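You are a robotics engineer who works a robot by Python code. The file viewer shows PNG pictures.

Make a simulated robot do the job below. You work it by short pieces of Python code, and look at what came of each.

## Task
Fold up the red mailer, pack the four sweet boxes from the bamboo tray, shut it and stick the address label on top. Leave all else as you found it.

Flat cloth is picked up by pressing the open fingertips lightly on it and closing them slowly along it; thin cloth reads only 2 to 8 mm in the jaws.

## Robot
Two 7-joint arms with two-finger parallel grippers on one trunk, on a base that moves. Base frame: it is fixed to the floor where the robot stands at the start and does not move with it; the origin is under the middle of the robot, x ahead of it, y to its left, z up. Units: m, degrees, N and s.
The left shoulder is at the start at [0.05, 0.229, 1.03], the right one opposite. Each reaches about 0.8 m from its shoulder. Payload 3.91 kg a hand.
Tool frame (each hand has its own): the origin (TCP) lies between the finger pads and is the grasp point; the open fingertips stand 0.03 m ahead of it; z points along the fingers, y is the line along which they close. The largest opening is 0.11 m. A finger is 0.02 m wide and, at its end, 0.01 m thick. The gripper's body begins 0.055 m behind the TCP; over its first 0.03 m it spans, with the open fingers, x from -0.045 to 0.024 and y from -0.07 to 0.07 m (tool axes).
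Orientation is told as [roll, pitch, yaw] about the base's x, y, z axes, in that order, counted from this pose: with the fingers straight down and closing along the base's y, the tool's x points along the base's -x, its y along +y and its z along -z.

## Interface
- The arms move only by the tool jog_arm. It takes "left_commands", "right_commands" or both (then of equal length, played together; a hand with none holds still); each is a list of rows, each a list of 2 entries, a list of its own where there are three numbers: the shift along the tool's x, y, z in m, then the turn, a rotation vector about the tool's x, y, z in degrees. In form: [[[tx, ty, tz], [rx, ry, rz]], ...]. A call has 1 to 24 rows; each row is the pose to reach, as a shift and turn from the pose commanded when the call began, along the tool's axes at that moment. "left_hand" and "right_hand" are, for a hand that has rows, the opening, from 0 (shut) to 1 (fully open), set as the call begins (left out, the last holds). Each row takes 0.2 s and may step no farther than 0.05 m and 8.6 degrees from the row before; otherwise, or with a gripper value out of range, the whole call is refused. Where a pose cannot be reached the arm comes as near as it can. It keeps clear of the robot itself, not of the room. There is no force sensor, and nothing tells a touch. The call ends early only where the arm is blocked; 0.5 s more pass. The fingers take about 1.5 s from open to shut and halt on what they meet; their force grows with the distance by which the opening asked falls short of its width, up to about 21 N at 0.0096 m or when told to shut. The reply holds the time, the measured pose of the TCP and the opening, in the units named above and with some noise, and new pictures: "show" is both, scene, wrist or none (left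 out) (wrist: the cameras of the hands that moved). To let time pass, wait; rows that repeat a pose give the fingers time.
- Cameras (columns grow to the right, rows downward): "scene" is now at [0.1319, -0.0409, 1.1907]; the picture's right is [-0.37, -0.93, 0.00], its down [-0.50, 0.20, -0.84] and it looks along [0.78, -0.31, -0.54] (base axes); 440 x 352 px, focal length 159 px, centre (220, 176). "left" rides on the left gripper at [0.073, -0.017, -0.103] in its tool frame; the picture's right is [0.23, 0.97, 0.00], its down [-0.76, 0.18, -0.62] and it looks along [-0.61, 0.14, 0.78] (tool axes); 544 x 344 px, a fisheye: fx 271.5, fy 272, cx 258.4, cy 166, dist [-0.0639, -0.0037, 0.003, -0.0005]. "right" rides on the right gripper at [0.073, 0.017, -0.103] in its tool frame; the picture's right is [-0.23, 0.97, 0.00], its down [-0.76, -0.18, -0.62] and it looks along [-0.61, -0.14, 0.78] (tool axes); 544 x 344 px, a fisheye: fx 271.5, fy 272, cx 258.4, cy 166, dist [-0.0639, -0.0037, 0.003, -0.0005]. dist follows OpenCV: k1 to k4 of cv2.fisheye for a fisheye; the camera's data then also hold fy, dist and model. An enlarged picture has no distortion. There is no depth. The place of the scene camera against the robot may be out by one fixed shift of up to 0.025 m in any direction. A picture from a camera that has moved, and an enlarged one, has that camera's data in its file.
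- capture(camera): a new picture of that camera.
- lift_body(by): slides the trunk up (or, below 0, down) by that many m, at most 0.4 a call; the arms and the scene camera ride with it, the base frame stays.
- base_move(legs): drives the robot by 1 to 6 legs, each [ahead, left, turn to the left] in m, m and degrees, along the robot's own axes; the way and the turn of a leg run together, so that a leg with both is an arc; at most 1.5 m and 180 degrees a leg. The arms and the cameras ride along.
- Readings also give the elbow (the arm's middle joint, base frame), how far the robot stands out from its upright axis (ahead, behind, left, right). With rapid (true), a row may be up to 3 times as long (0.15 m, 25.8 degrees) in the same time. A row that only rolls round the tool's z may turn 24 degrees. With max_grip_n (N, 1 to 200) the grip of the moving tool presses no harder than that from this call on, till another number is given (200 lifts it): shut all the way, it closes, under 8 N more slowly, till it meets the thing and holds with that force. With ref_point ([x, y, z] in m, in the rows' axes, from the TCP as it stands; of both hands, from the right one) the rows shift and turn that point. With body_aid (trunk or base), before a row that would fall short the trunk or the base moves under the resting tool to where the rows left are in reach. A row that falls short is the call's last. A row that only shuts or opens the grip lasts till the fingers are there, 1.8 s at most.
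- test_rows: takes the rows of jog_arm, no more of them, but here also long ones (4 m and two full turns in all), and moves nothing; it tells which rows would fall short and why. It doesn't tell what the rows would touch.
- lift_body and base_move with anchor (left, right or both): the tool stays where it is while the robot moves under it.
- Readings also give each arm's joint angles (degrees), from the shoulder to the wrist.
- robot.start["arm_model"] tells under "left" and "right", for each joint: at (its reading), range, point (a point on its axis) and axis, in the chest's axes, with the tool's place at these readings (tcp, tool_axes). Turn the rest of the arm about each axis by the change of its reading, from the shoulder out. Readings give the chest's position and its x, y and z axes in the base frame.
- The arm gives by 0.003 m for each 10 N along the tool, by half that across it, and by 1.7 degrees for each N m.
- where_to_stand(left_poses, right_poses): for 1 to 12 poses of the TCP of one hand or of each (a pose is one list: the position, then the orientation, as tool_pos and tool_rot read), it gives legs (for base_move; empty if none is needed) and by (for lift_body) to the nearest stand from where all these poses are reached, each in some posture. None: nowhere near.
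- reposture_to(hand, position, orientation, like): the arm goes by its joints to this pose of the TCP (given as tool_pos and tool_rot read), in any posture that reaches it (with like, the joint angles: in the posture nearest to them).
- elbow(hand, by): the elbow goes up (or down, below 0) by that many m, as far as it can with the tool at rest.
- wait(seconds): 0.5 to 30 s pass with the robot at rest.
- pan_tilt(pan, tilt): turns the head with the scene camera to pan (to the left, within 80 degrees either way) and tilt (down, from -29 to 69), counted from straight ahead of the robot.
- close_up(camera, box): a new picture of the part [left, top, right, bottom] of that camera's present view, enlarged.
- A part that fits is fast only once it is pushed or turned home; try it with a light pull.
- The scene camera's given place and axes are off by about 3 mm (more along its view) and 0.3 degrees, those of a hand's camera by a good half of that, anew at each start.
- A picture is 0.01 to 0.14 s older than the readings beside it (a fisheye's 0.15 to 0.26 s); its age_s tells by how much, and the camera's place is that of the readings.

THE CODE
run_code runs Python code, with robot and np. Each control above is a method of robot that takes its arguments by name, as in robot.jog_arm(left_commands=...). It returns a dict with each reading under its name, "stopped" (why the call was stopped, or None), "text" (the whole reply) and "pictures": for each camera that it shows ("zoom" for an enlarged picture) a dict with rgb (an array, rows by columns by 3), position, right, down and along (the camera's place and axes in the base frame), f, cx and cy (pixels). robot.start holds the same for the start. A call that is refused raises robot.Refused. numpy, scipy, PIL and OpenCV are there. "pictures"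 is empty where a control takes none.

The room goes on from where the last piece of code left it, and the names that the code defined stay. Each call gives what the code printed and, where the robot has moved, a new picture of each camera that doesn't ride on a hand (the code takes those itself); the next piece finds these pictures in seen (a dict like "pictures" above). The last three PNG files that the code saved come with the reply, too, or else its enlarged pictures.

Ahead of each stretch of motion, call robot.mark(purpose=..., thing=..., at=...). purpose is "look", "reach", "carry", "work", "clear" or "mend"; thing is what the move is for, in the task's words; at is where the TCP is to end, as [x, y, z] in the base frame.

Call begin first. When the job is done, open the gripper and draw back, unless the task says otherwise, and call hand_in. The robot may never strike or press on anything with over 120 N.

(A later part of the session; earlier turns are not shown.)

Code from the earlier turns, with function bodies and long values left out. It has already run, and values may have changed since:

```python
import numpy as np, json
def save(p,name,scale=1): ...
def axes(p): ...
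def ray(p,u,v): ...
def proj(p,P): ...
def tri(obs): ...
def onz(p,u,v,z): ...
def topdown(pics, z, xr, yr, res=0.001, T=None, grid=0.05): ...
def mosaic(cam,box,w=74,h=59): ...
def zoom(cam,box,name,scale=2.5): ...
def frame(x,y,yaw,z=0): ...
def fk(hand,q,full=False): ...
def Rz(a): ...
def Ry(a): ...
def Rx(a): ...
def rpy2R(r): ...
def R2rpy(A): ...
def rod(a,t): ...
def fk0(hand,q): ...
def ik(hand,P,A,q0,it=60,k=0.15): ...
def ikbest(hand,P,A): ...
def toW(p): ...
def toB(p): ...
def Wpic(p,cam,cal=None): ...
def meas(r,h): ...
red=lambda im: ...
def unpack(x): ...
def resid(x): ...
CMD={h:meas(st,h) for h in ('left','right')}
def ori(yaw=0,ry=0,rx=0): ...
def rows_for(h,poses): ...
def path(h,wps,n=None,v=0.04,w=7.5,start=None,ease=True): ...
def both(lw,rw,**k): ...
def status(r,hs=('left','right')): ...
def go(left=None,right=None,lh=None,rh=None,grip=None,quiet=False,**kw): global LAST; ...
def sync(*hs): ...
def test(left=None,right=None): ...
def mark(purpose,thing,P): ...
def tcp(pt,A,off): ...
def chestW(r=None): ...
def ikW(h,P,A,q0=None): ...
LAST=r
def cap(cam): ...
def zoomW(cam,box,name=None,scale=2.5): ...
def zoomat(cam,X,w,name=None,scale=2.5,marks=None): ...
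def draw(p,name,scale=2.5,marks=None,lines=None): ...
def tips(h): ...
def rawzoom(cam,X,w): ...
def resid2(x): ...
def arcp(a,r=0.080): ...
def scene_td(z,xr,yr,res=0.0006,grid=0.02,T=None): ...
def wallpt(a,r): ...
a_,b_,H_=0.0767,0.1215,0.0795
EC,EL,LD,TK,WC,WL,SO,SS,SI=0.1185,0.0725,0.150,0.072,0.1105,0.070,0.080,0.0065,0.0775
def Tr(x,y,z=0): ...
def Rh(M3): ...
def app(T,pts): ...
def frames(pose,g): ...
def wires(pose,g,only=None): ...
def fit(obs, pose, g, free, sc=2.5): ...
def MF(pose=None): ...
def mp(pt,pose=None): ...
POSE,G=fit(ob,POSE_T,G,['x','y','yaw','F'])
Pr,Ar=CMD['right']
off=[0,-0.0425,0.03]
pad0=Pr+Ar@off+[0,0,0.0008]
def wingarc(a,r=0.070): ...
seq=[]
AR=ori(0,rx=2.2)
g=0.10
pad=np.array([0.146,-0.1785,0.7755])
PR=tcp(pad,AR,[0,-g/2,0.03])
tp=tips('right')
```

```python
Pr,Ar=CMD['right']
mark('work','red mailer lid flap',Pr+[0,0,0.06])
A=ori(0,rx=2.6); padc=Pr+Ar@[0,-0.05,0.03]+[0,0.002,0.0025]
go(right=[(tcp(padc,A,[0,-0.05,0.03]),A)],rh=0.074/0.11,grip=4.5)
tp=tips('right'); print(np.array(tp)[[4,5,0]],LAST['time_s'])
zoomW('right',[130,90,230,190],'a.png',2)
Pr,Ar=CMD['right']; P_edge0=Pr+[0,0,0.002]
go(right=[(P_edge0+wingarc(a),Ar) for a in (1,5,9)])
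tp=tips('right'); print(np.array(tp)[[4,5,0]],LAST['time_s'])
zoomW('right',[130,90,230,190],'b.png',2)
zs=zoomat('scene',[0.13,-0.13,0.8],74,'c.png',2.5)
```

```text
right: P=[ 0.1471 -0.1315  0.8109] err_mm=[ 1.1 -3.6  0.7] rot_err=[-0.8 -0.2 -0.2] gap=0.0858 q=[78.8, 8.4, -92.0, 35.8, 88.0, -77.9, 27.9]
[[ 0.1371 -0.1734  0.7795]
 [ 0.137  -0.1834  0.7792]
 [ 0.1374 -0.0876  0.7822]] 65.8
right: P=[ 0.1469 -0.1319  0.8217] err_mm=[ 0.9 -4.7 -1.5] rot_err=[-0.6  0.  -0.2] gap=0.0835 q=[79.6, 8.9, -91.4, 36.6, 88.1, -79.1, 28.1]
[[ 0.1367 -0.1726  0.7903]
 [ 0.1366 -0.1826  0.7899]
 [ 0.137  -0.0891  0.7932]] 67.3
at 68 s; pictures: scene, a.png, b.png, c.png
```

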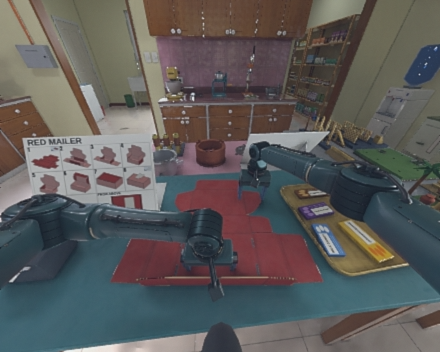

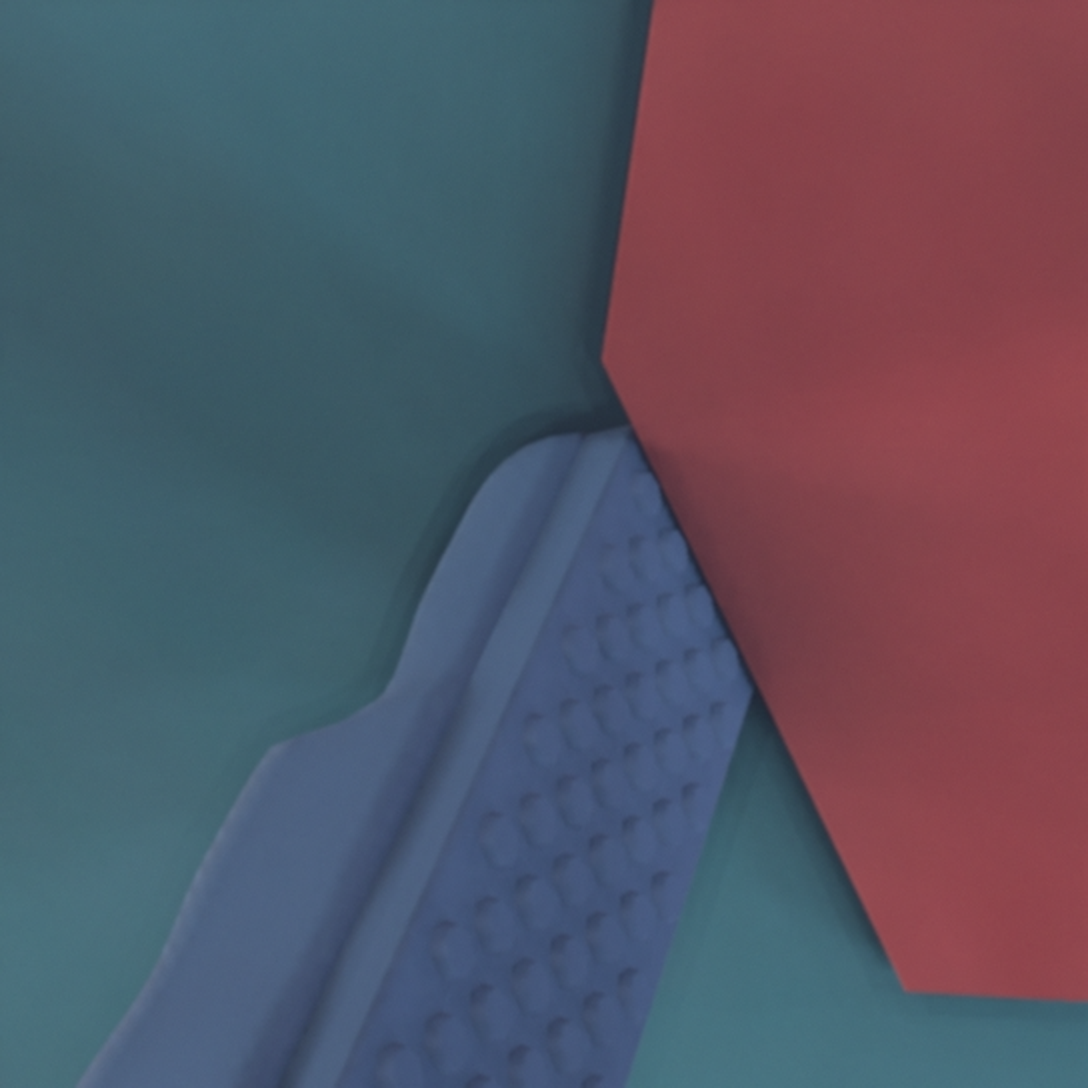

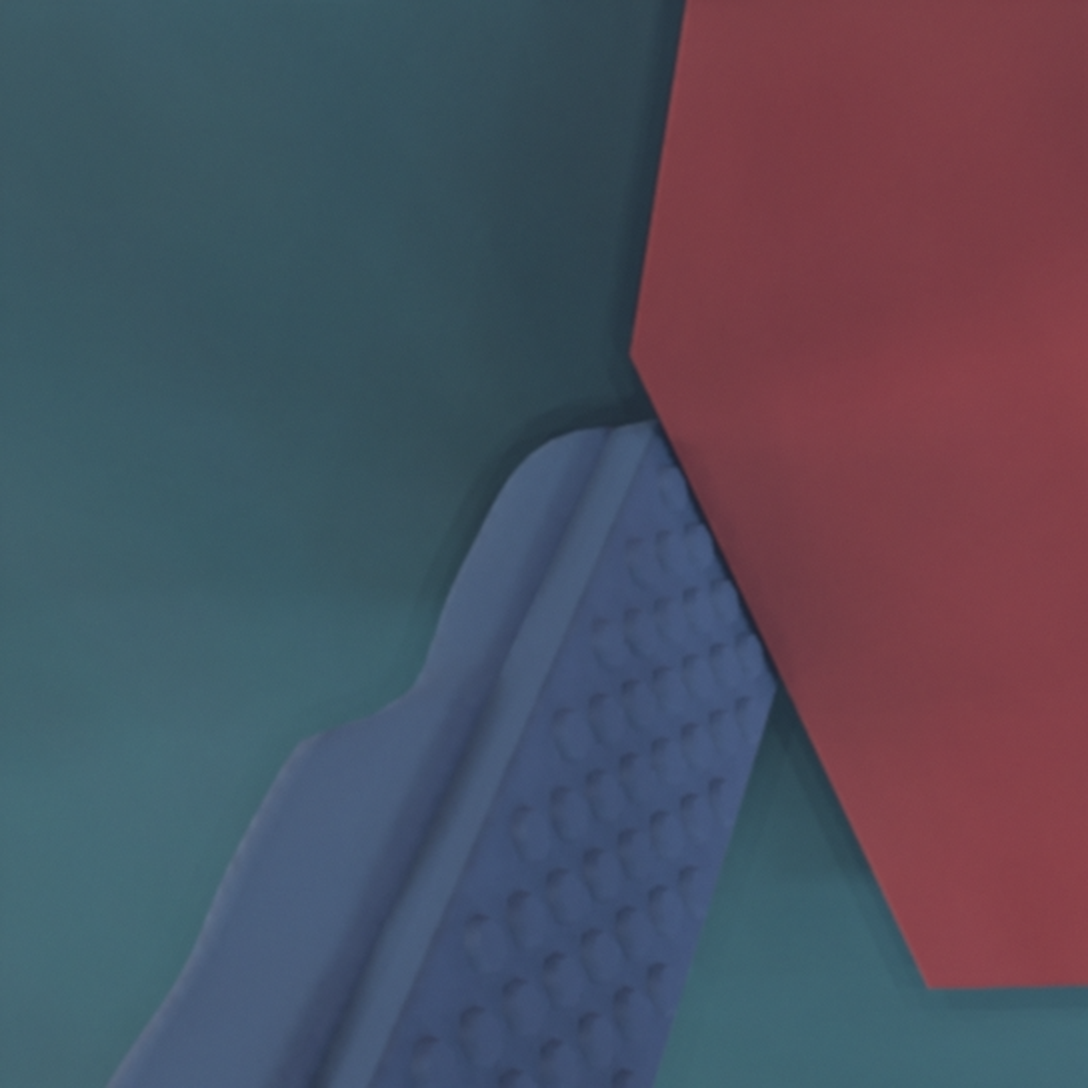

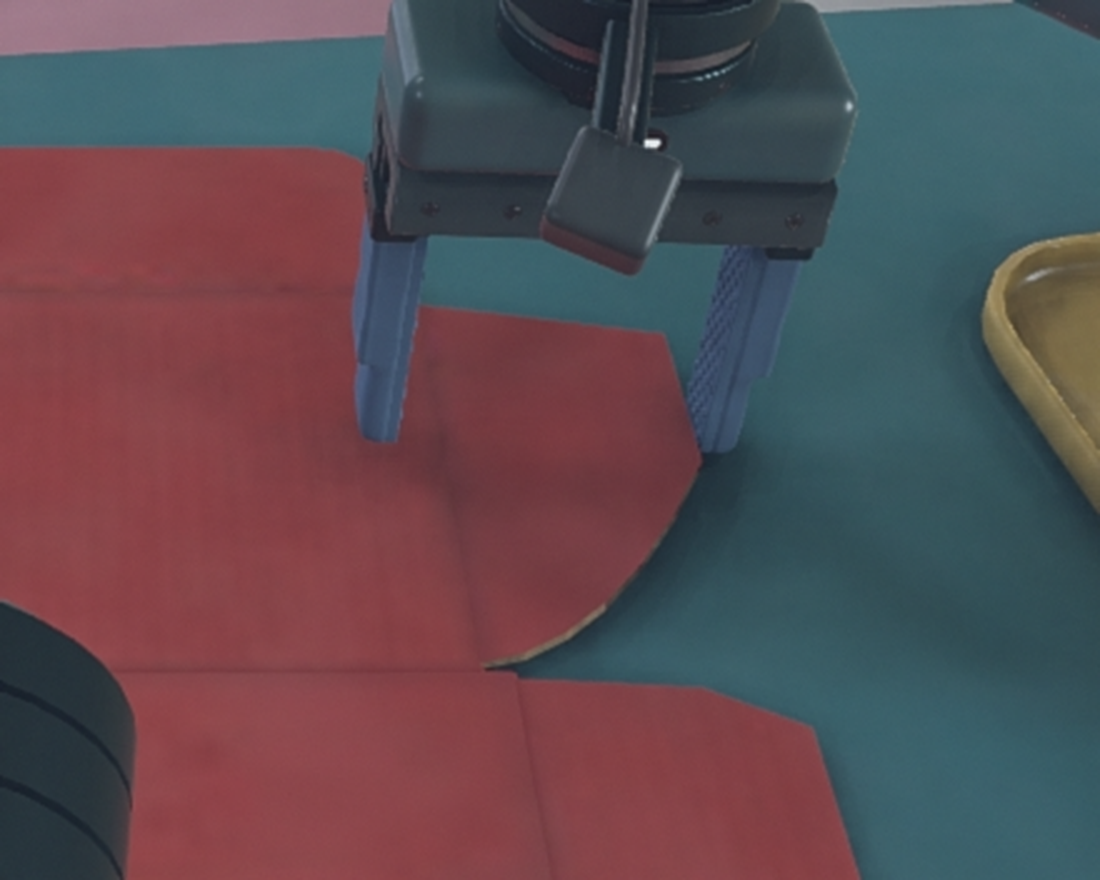

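```python
Pr,Ar=CMD['right']
go(right=[(P_edge0+wingarc(a),Ar) for a in (14,21,28,34,38)])
tp=tips('right'); print(np.array(tp)[[4,5,0]],LAST['time_s'])
zoomW('right',[130,90,230,190],'b.png',2)
zs=zoomat('scene',[0.13,-0.13,0.8],74,'c.png',2.5)
```

```text
right: P=[ 0.1459 -0.1149  0.8545] err_mm=[-0.1 -1.1 -0.8] rot_err=[ 0.2  0.1 -0.2] gap=0.0736 q=[82.5, 8.7, -90.3, 39.2, 89.0, -82.0, 30.5]
[[ 0.1357 -0.1502  0.8228]
 [ 0.1357 -0.1602  0.8223]
 [ 0.136  -0.0767  0.8264]] 72.0
at 72 s; pictures: scene, b.png, c.png
```

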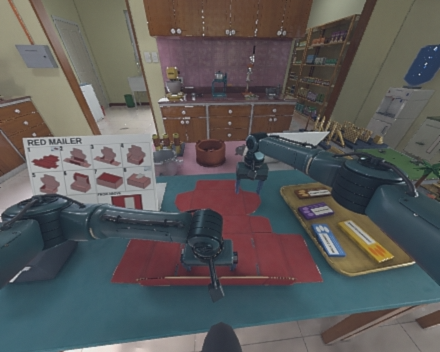

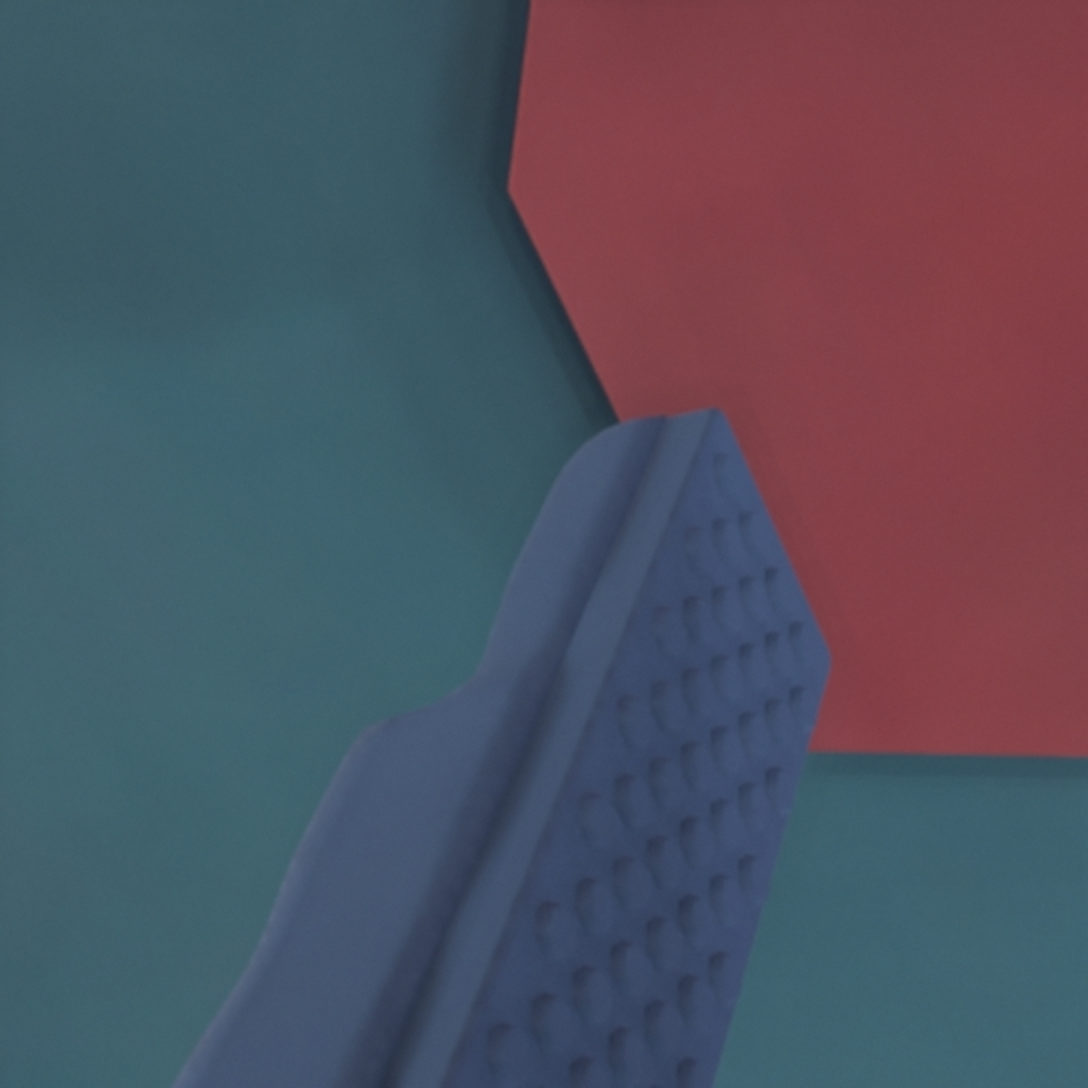

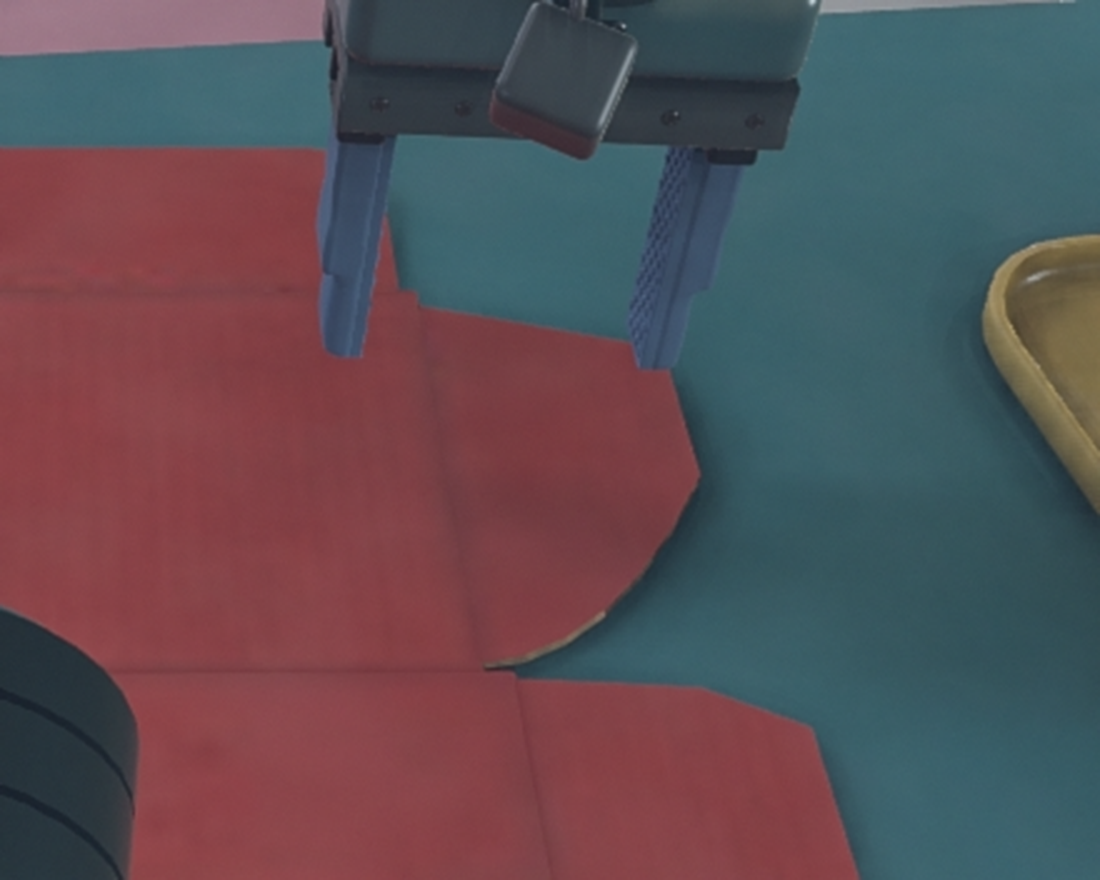

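```python
zw=zoomW('right',[110,20,330,240]); 
zs=zoomat('scene',[-0.07,0,0.8],215)
draw(zw,'a.png',2,lines=wires([POSE[0],POSE[1]+0.002,POSE[2]],G))
draw(zs,'b.png',2.5,lines=wires(POSE,G))
zl=cap('left'); save(zl,'c.png',2)
status(LAST)
```

```text
left: P=[-0.1292  0.0245  0.8133] err_mm=[ 1.   0.5 11.5] rot_err=[0.  0.  0.3] gap=0.1098 q=[69.2, 22.1, -93.0, 115.8, 60.1, -89.5, 94.8]
right: P=[ 0.1459 -0.1149  0.8545] err_mm=[-0.1 -1.1 -0.8] rot_err=[ 0.2  0.1 -0.2] gap=0.0736 q=[82.5, 8.7, -90.3, 39.2, 89.0, -82.0, 30.5]
at 72 s; pictures: a.png, b.png, c.png
```

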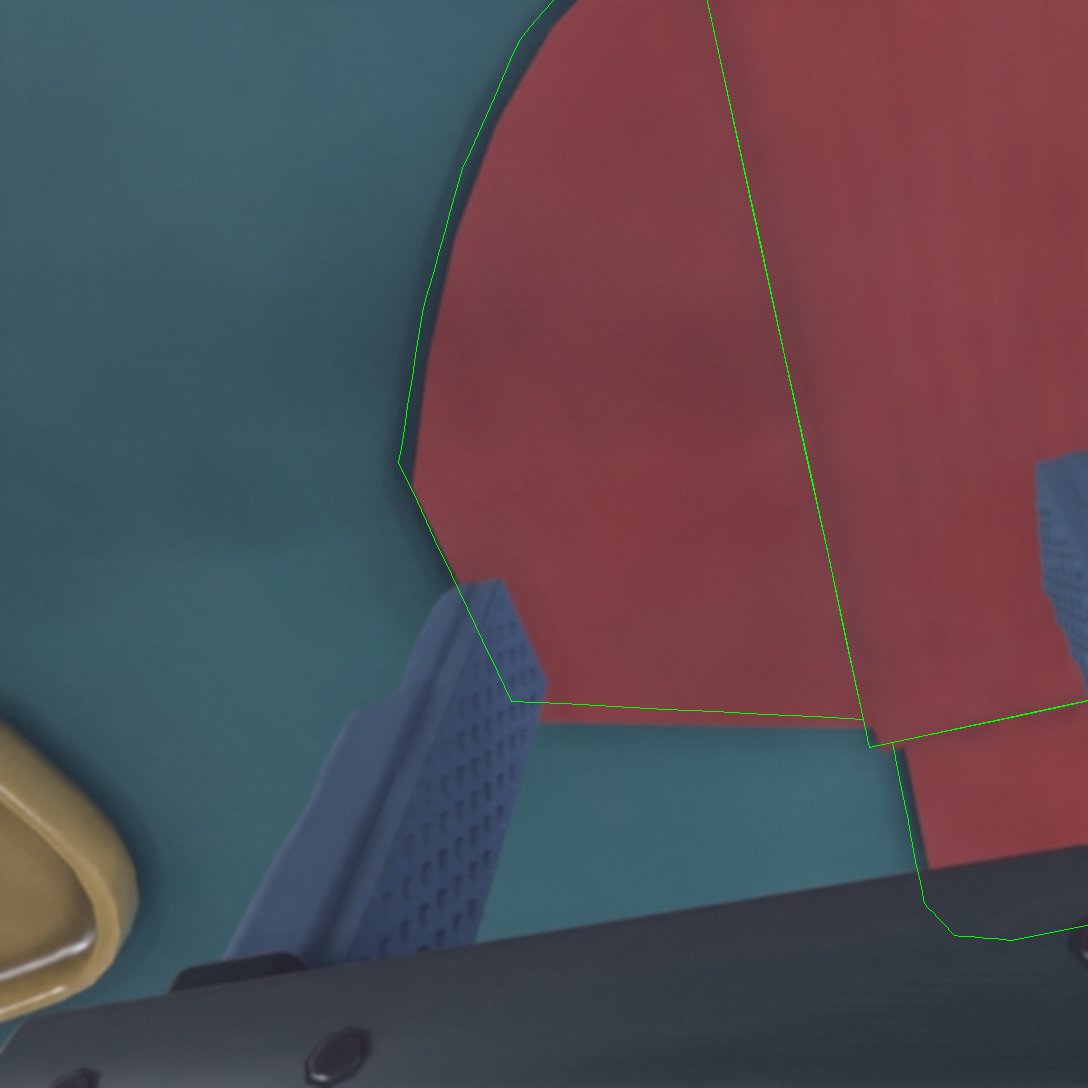

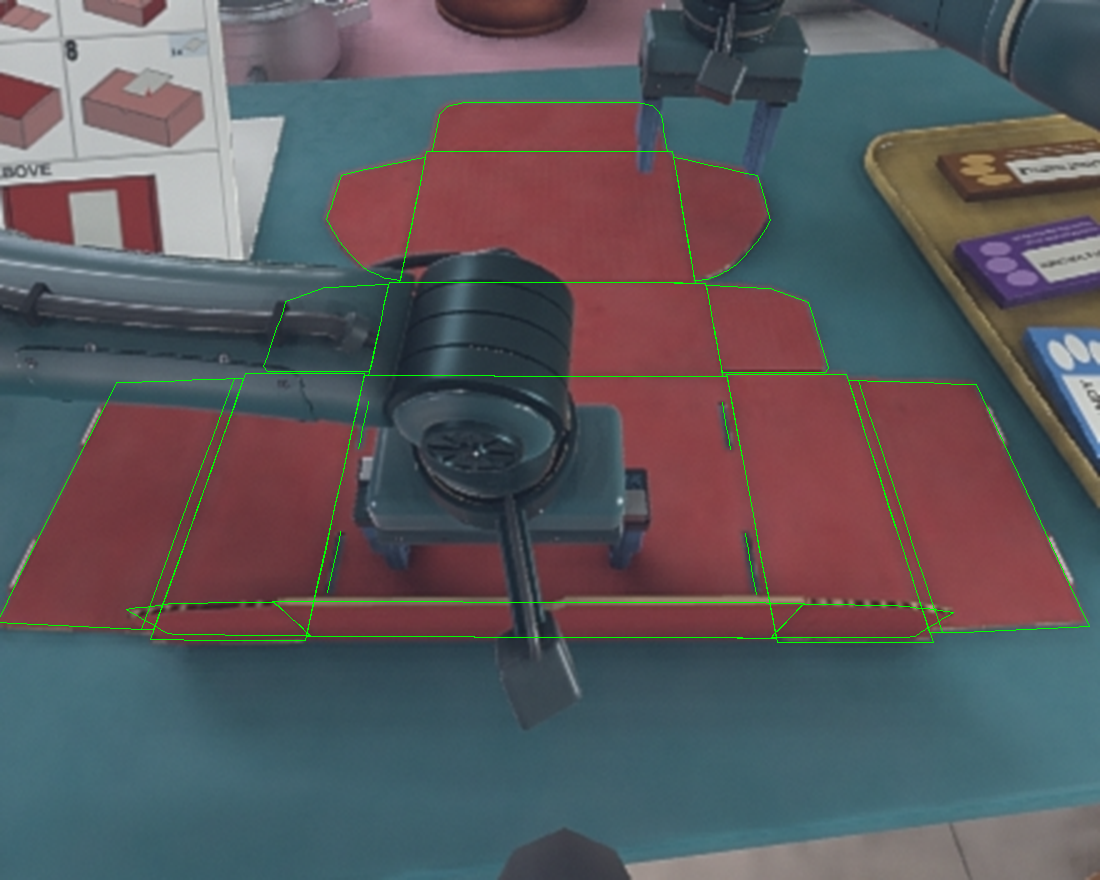

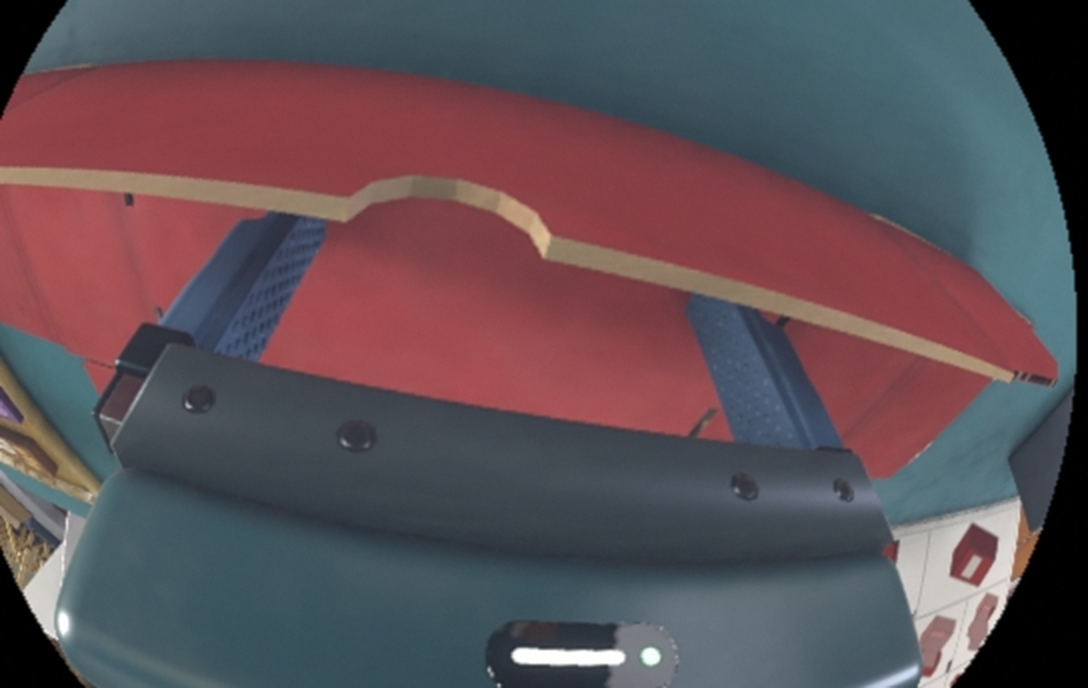

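```python
zs=zoomat('scene',[0.13,-0.13,0.8],74,'c.png',2.5)
PR_=[POSE[0],POSE[1]+0.002,POSE[2]]
ob=[(zw,'wR',(0.065,-WL,0.0013),(414,485),2),(zw,'lid',(LD,-WC,0.0013),(880,751),2),(zw,'wR',(0.142,0,0.0013),(871,727),2),(zw,'tuck',(0,-0.1055,0.0013),(904,746),2)]
p_,g_=fit(ob,PR_,G,['x','y','wR'])
ob=[(zs,'wR',(0.065,-WL,0.0013),(699,475)),(zs,'lid',(LD,-WC,0.0013),(416,291)),(zs,'B',(H_,-EC,0.0013),(516,672)),(zs,'eBR',(0.0615,-EL,0.0013),(809,725))]
fit(ob,POSE,G,['x','y','wR'])
print(app(frames(p_,g_)['wR'],[(0.065,-WL,-0.0013),(0,0,0)]))
```

```text
fit [-0.0903  0.008  -0.1395] {'wR': 4.4} res [-6. -2.  2.  3.  5. -1.  0.  4.]
fit [-0.0912  0.0059 -0.1395] {'wR': 4.2} res [ 3.  0.  1. -2. -5. -2.  1.  2.]
[[ 0.1305 -0.1729  0.7856]
 [ 0.0657 -0.1029  0.7815]]
at 72 s; pictures: c.png
```

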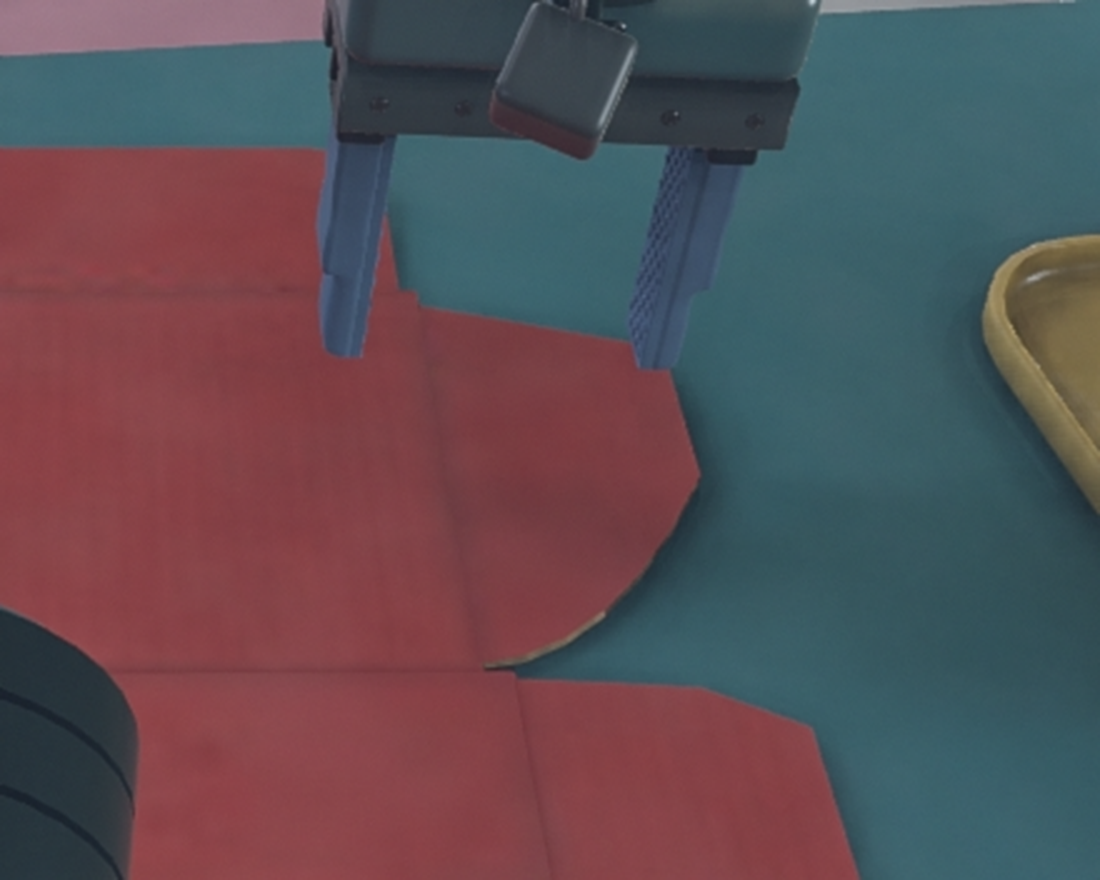

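```python
g=0.074; off=[0,-g/2,0.03]
def padpose(v,z,t,u=0.148,ry=0):
    A=Ry(ry)@ori(0,rx=t); return (tcp([u,v,z],A,off),A)
mark('mend','red mailer lid flap',padpose(-0.177,0.7825,10)[0])
go(right=path('right',[padpose(-0.180,0.803,7),padpose(-0.178,0.7825,10)],n=5),grip=200)
zoomW('right',[130,90,230,190],'a.png',2)
mark('work','red mailer lid flap',padpose(-0.15,0.815,32)[0])
seq=[padpose(*x) for x in ((-0.172,0.7825,10),(-0.1685,0.785,10),(-0.1665,0.792,12),(-0.164,0.799,16),(-0.161,0.805,21),(-0.157,0.810,26),(-0.152,0.814,31),(-0.148,0.816,35))]
go(right=seq)
zoomW('right',[110,20,330,240],'b.png',2)
zs=zoomat('scene',[0.13,-0.13,0.8],100,'c.png',2.5)
```

```text
right: P=[ 0.1474 -0.1474  0.8184] err_mm=[-0.6 -0.6 -0.1] rot_err=[ 0.1 -0.3 -0.1] gap=0.0736 q=[78.1, 14.3, -88.7, 39.3, 93.4, -75.6, 23.4]
right: P=[ 0.1479 -0.1363  0.8604] err_mm=[-0.1 -1.4 -1.4] rot_err=[-0.2 -0.3  0.1] gap=0.0749 q=[74.1, 21.3, -73.9, 42.2, 106.3, -75.4, 13.6]
at 76 s; pictures: scene, a.png, b.png, c.png
```

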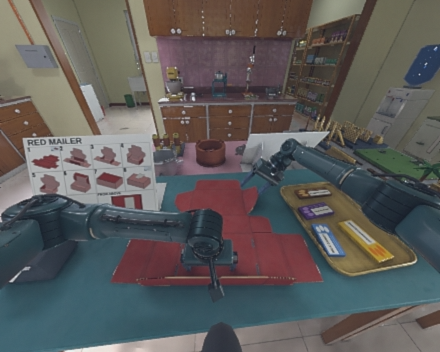

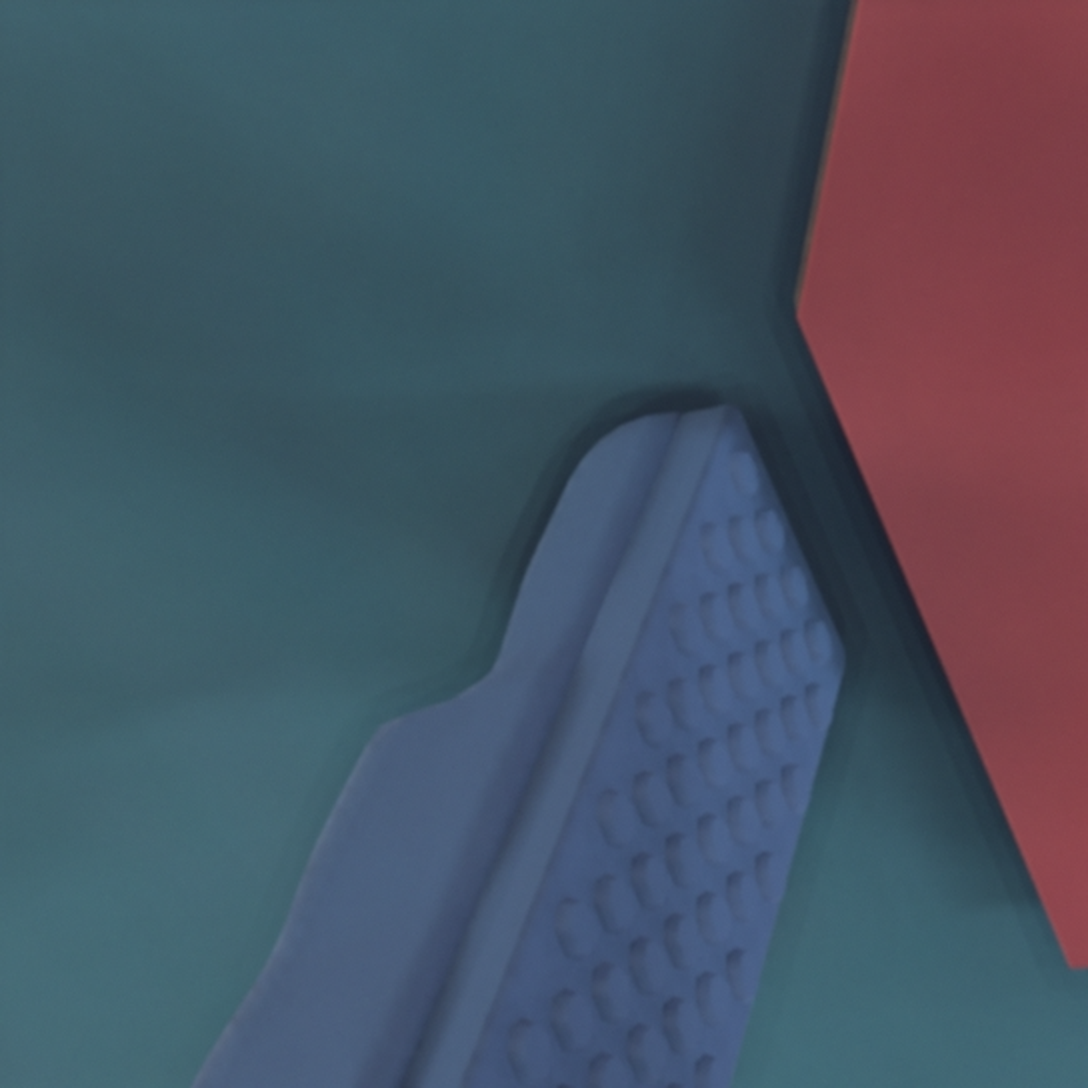

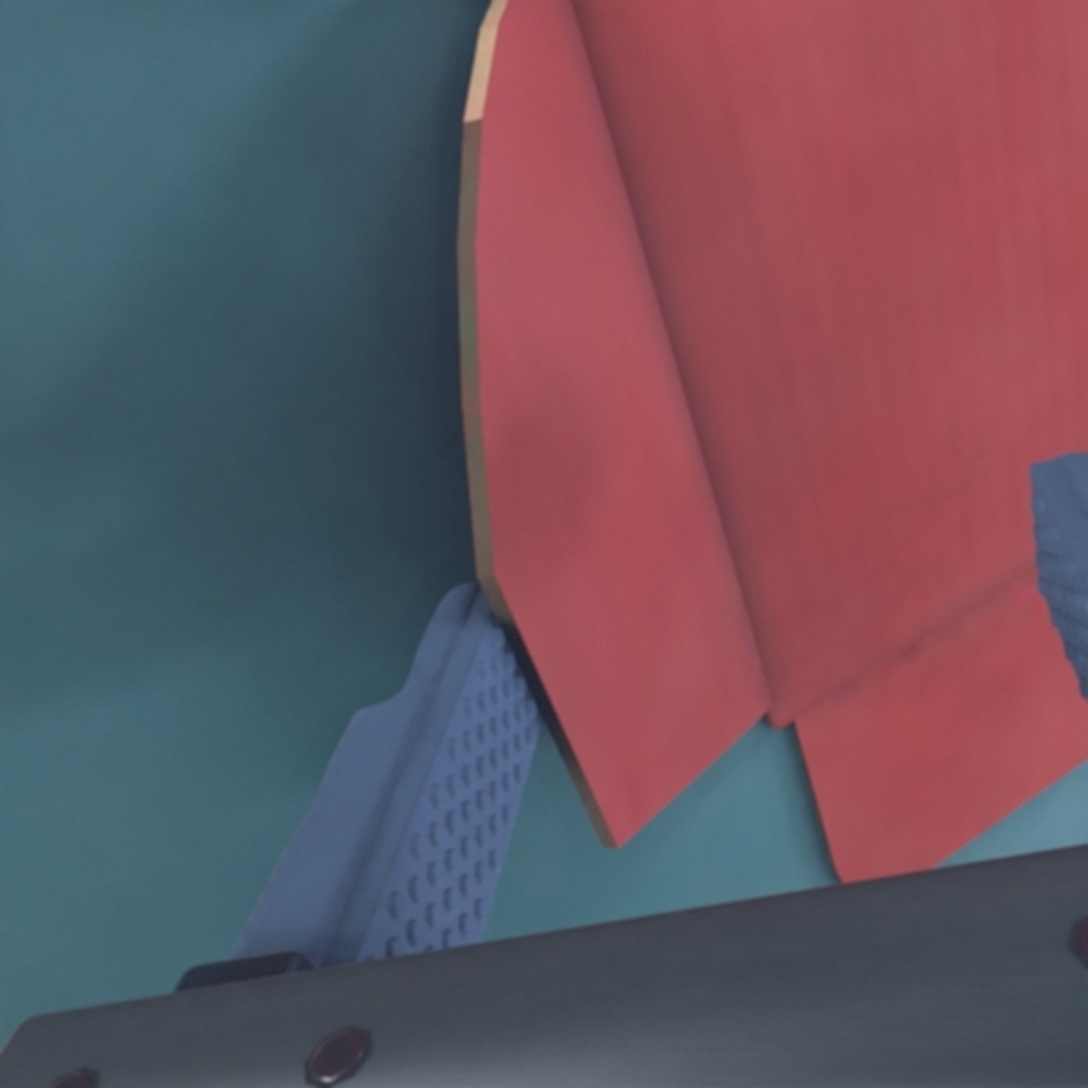

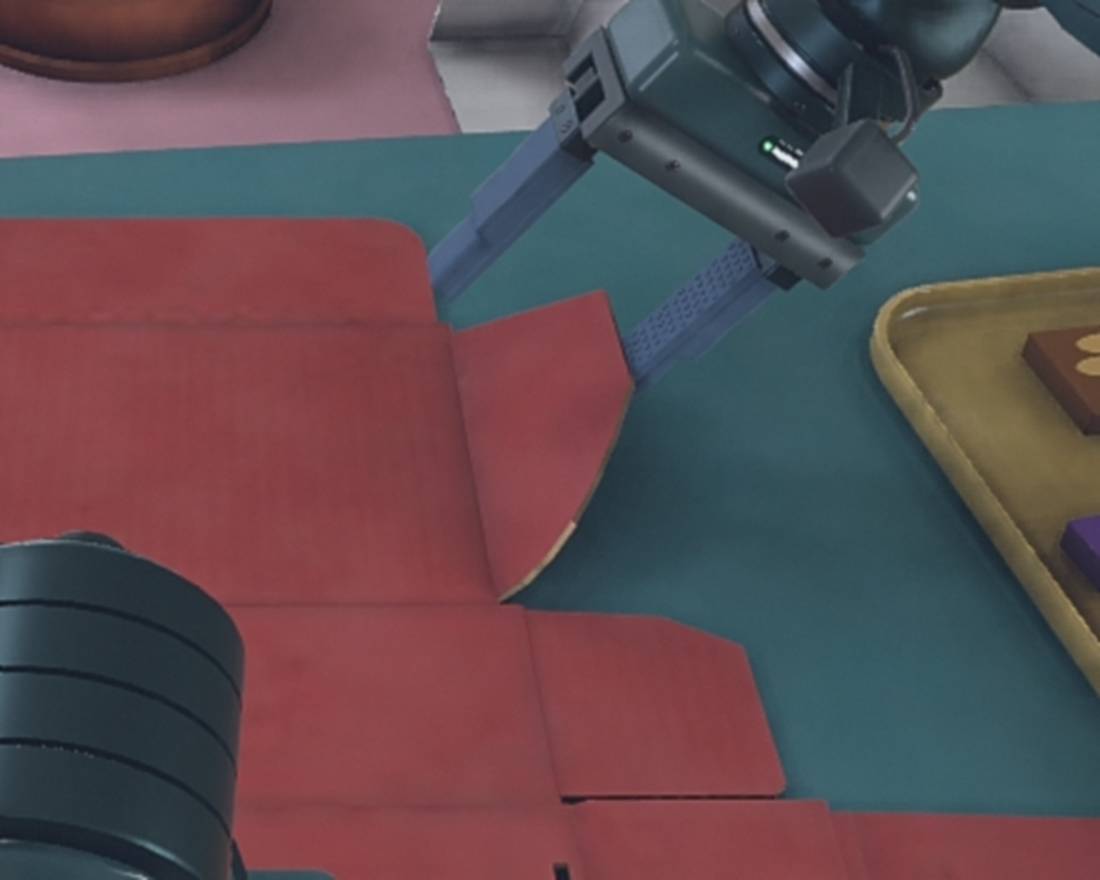

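```python
seq=[padpose(v,z,t,u,ry) for v,z,t,u,ry in ((-0.146,0.825,41,0.148,-2),(-0.143,0.835,47,0.147,-6),(-0.138,0.844,53,0.145,-10),(-0.131,0.848,57,0.143,-14),(-0.124,0.846,58,0.142,-16))]
test(right=seq); mark('work','red mailer lid flap',seq[-1][0])
go(right=seq)
zw=zoomW('right',[110,20,330,240],'b.png',2)
zs=zoomat('scene',[0.10,-0.06,0.82],120,'c.png',2.5)
```

```text
TEST 5 every row is in reach
right: P=[ 0.1293 -0.1296  0.8904] err_mm=[ 0.3  0.2 -1. ] rot_err=[-0.1 -0.1 -0.3] gap=0.0743 q=[61.9, 33.0, -61.2, 60.5, 119.4, -62.3, -2.4]
at 77 s; pictures: scene, b.png, c.png
```

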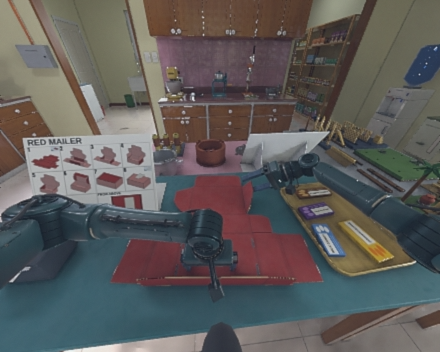

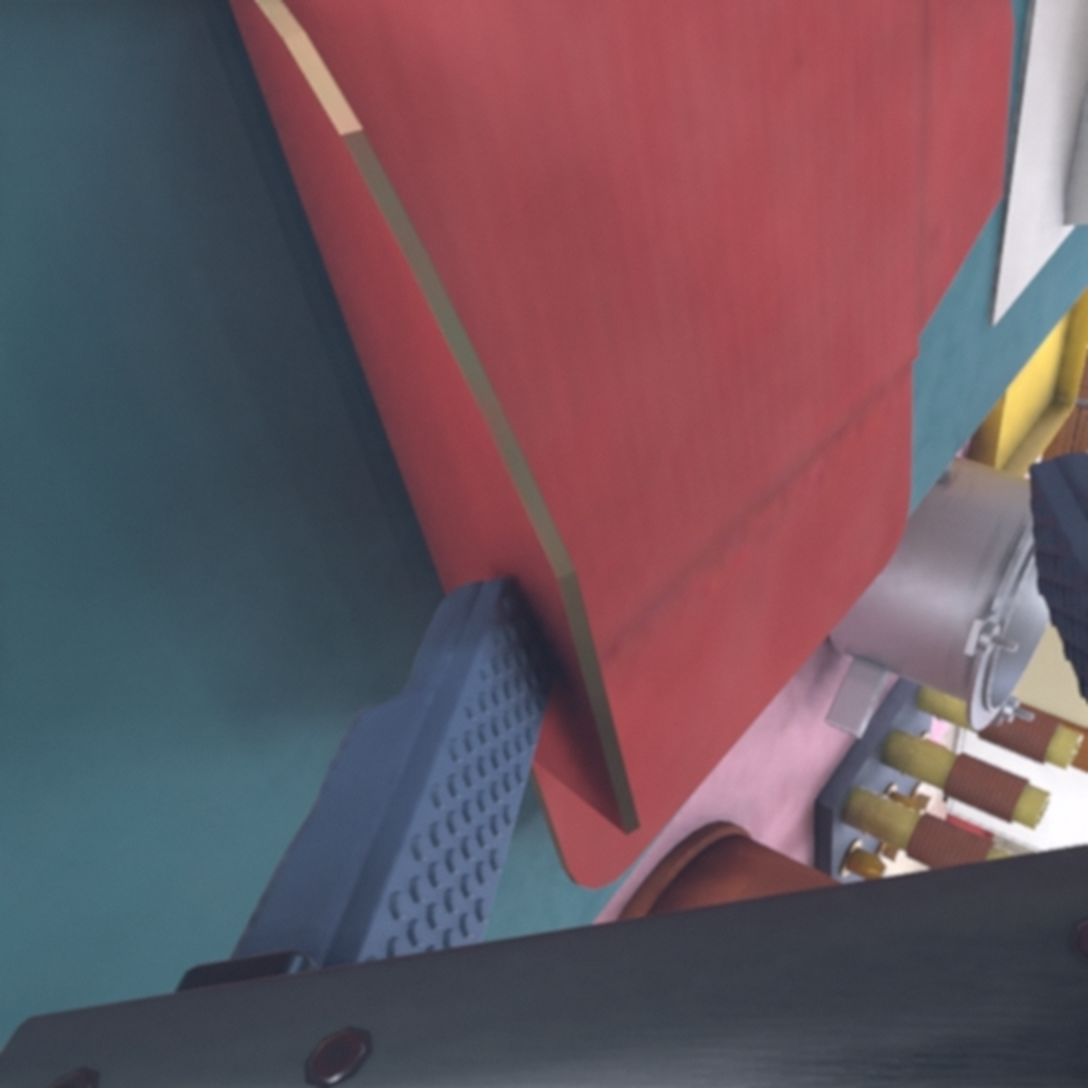

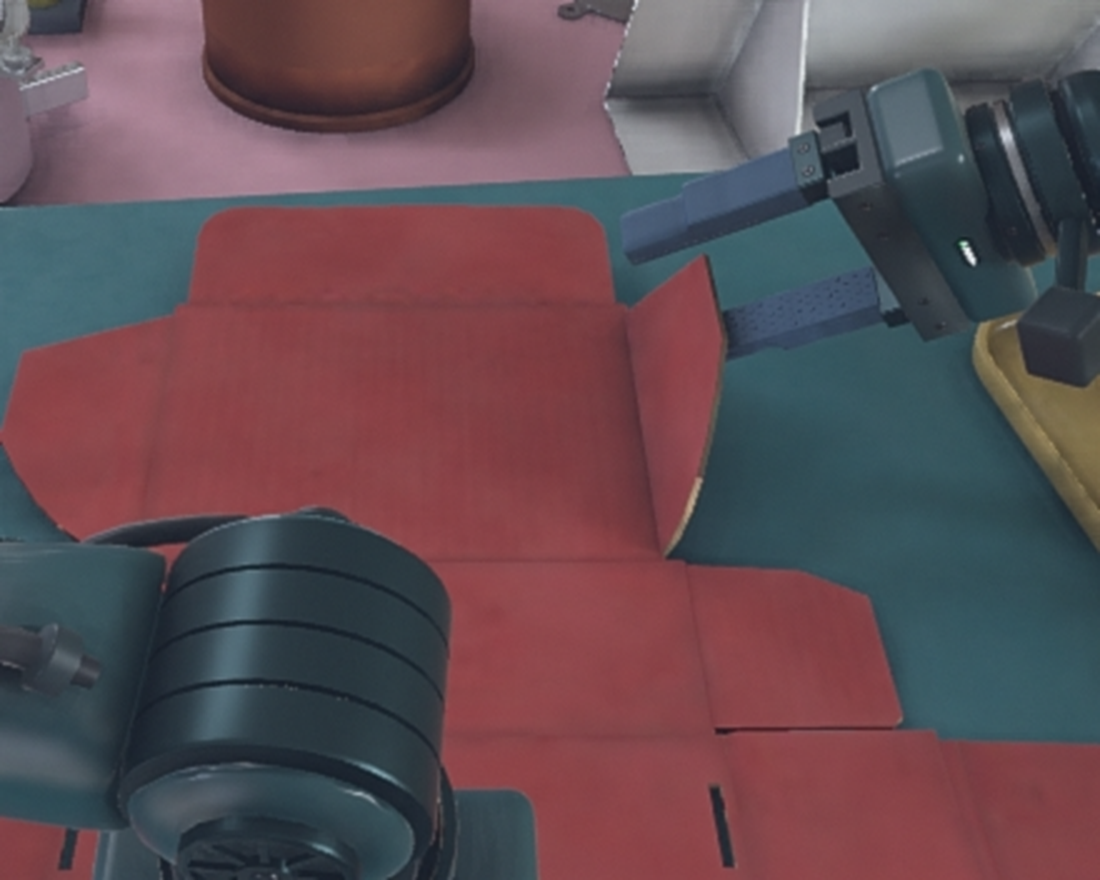

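```python
ob=[(zs,'sR',(0.0785,-SO,0.0013),(935,731)),(zs,'base',(0.0565,-0.1147,0.0013),(715,786)),(zs,'base',(0.025,-0.1147,0.0013),(727,866))]
POSE,_=fit(ob,POSE,G,['x','y'])
ob=[(zs,'B',(H_,-EC,0.0013),(686,562)),(zs,'eBR',(0.0615,-EL,0.0013),(868,597)),(zs,'lid',(LD,WC,0.0013),(176,305)),(zs,'wL',(0.118,WL,0.0013),(22,353)),(zs,'wR',(0.118,-WL),(707,256)),(zs,'wR',(0.142,0,0.0013),(629,310)),(zs,'tuck',(TK,0,0.0013),(401,207)),
    (zw,'wR',(0.065,-WL),(568,574),2),(zw,'wR',(0.118,-WL),(631,830),2),(zw,'lid',(LD,WC,0.0013),(919,352),2),(zw,'wL',(0.118,WL,0.0013),(1004,197),2)]
_,G=fit(ob,POSE,{**G,'B':6,'wR':65},['B','lid','wR','tuck'])
draw(zs,'a.png',2.5,lines=wires(POSE,G)); draw(zw,'b.png',2,lines=wires(POSE,G))
f=frames(POSE,G); print([np.linalg.inv(f['wR'])@np.r_[t,1] for t in tips('right')[4:8:2]])
```

```text
fit [-0.0912  0.0048 -0.1395] {} res [ 1.  0. -2. -2.  1.  1.]
fit [-0.0912  0.0048 -0.1395] {'B': 3.4, 'lid': 2.9, 'wR': 68.2, 'tuck': -1.9} res [-0. -1.  3.  0.  4. -4.  3. -4.  2. -3. -0.  5.  5. -0. -1. -5.  3.  7.
 -5. 11. -7.  5.]
[array([ 0.074 , -0.0513,  0.0014,  1.    ]), array([ 0.0937, -0.0545,  0.0027,  1.    ])]
at 77 s; pictures: a.png, b.png
```

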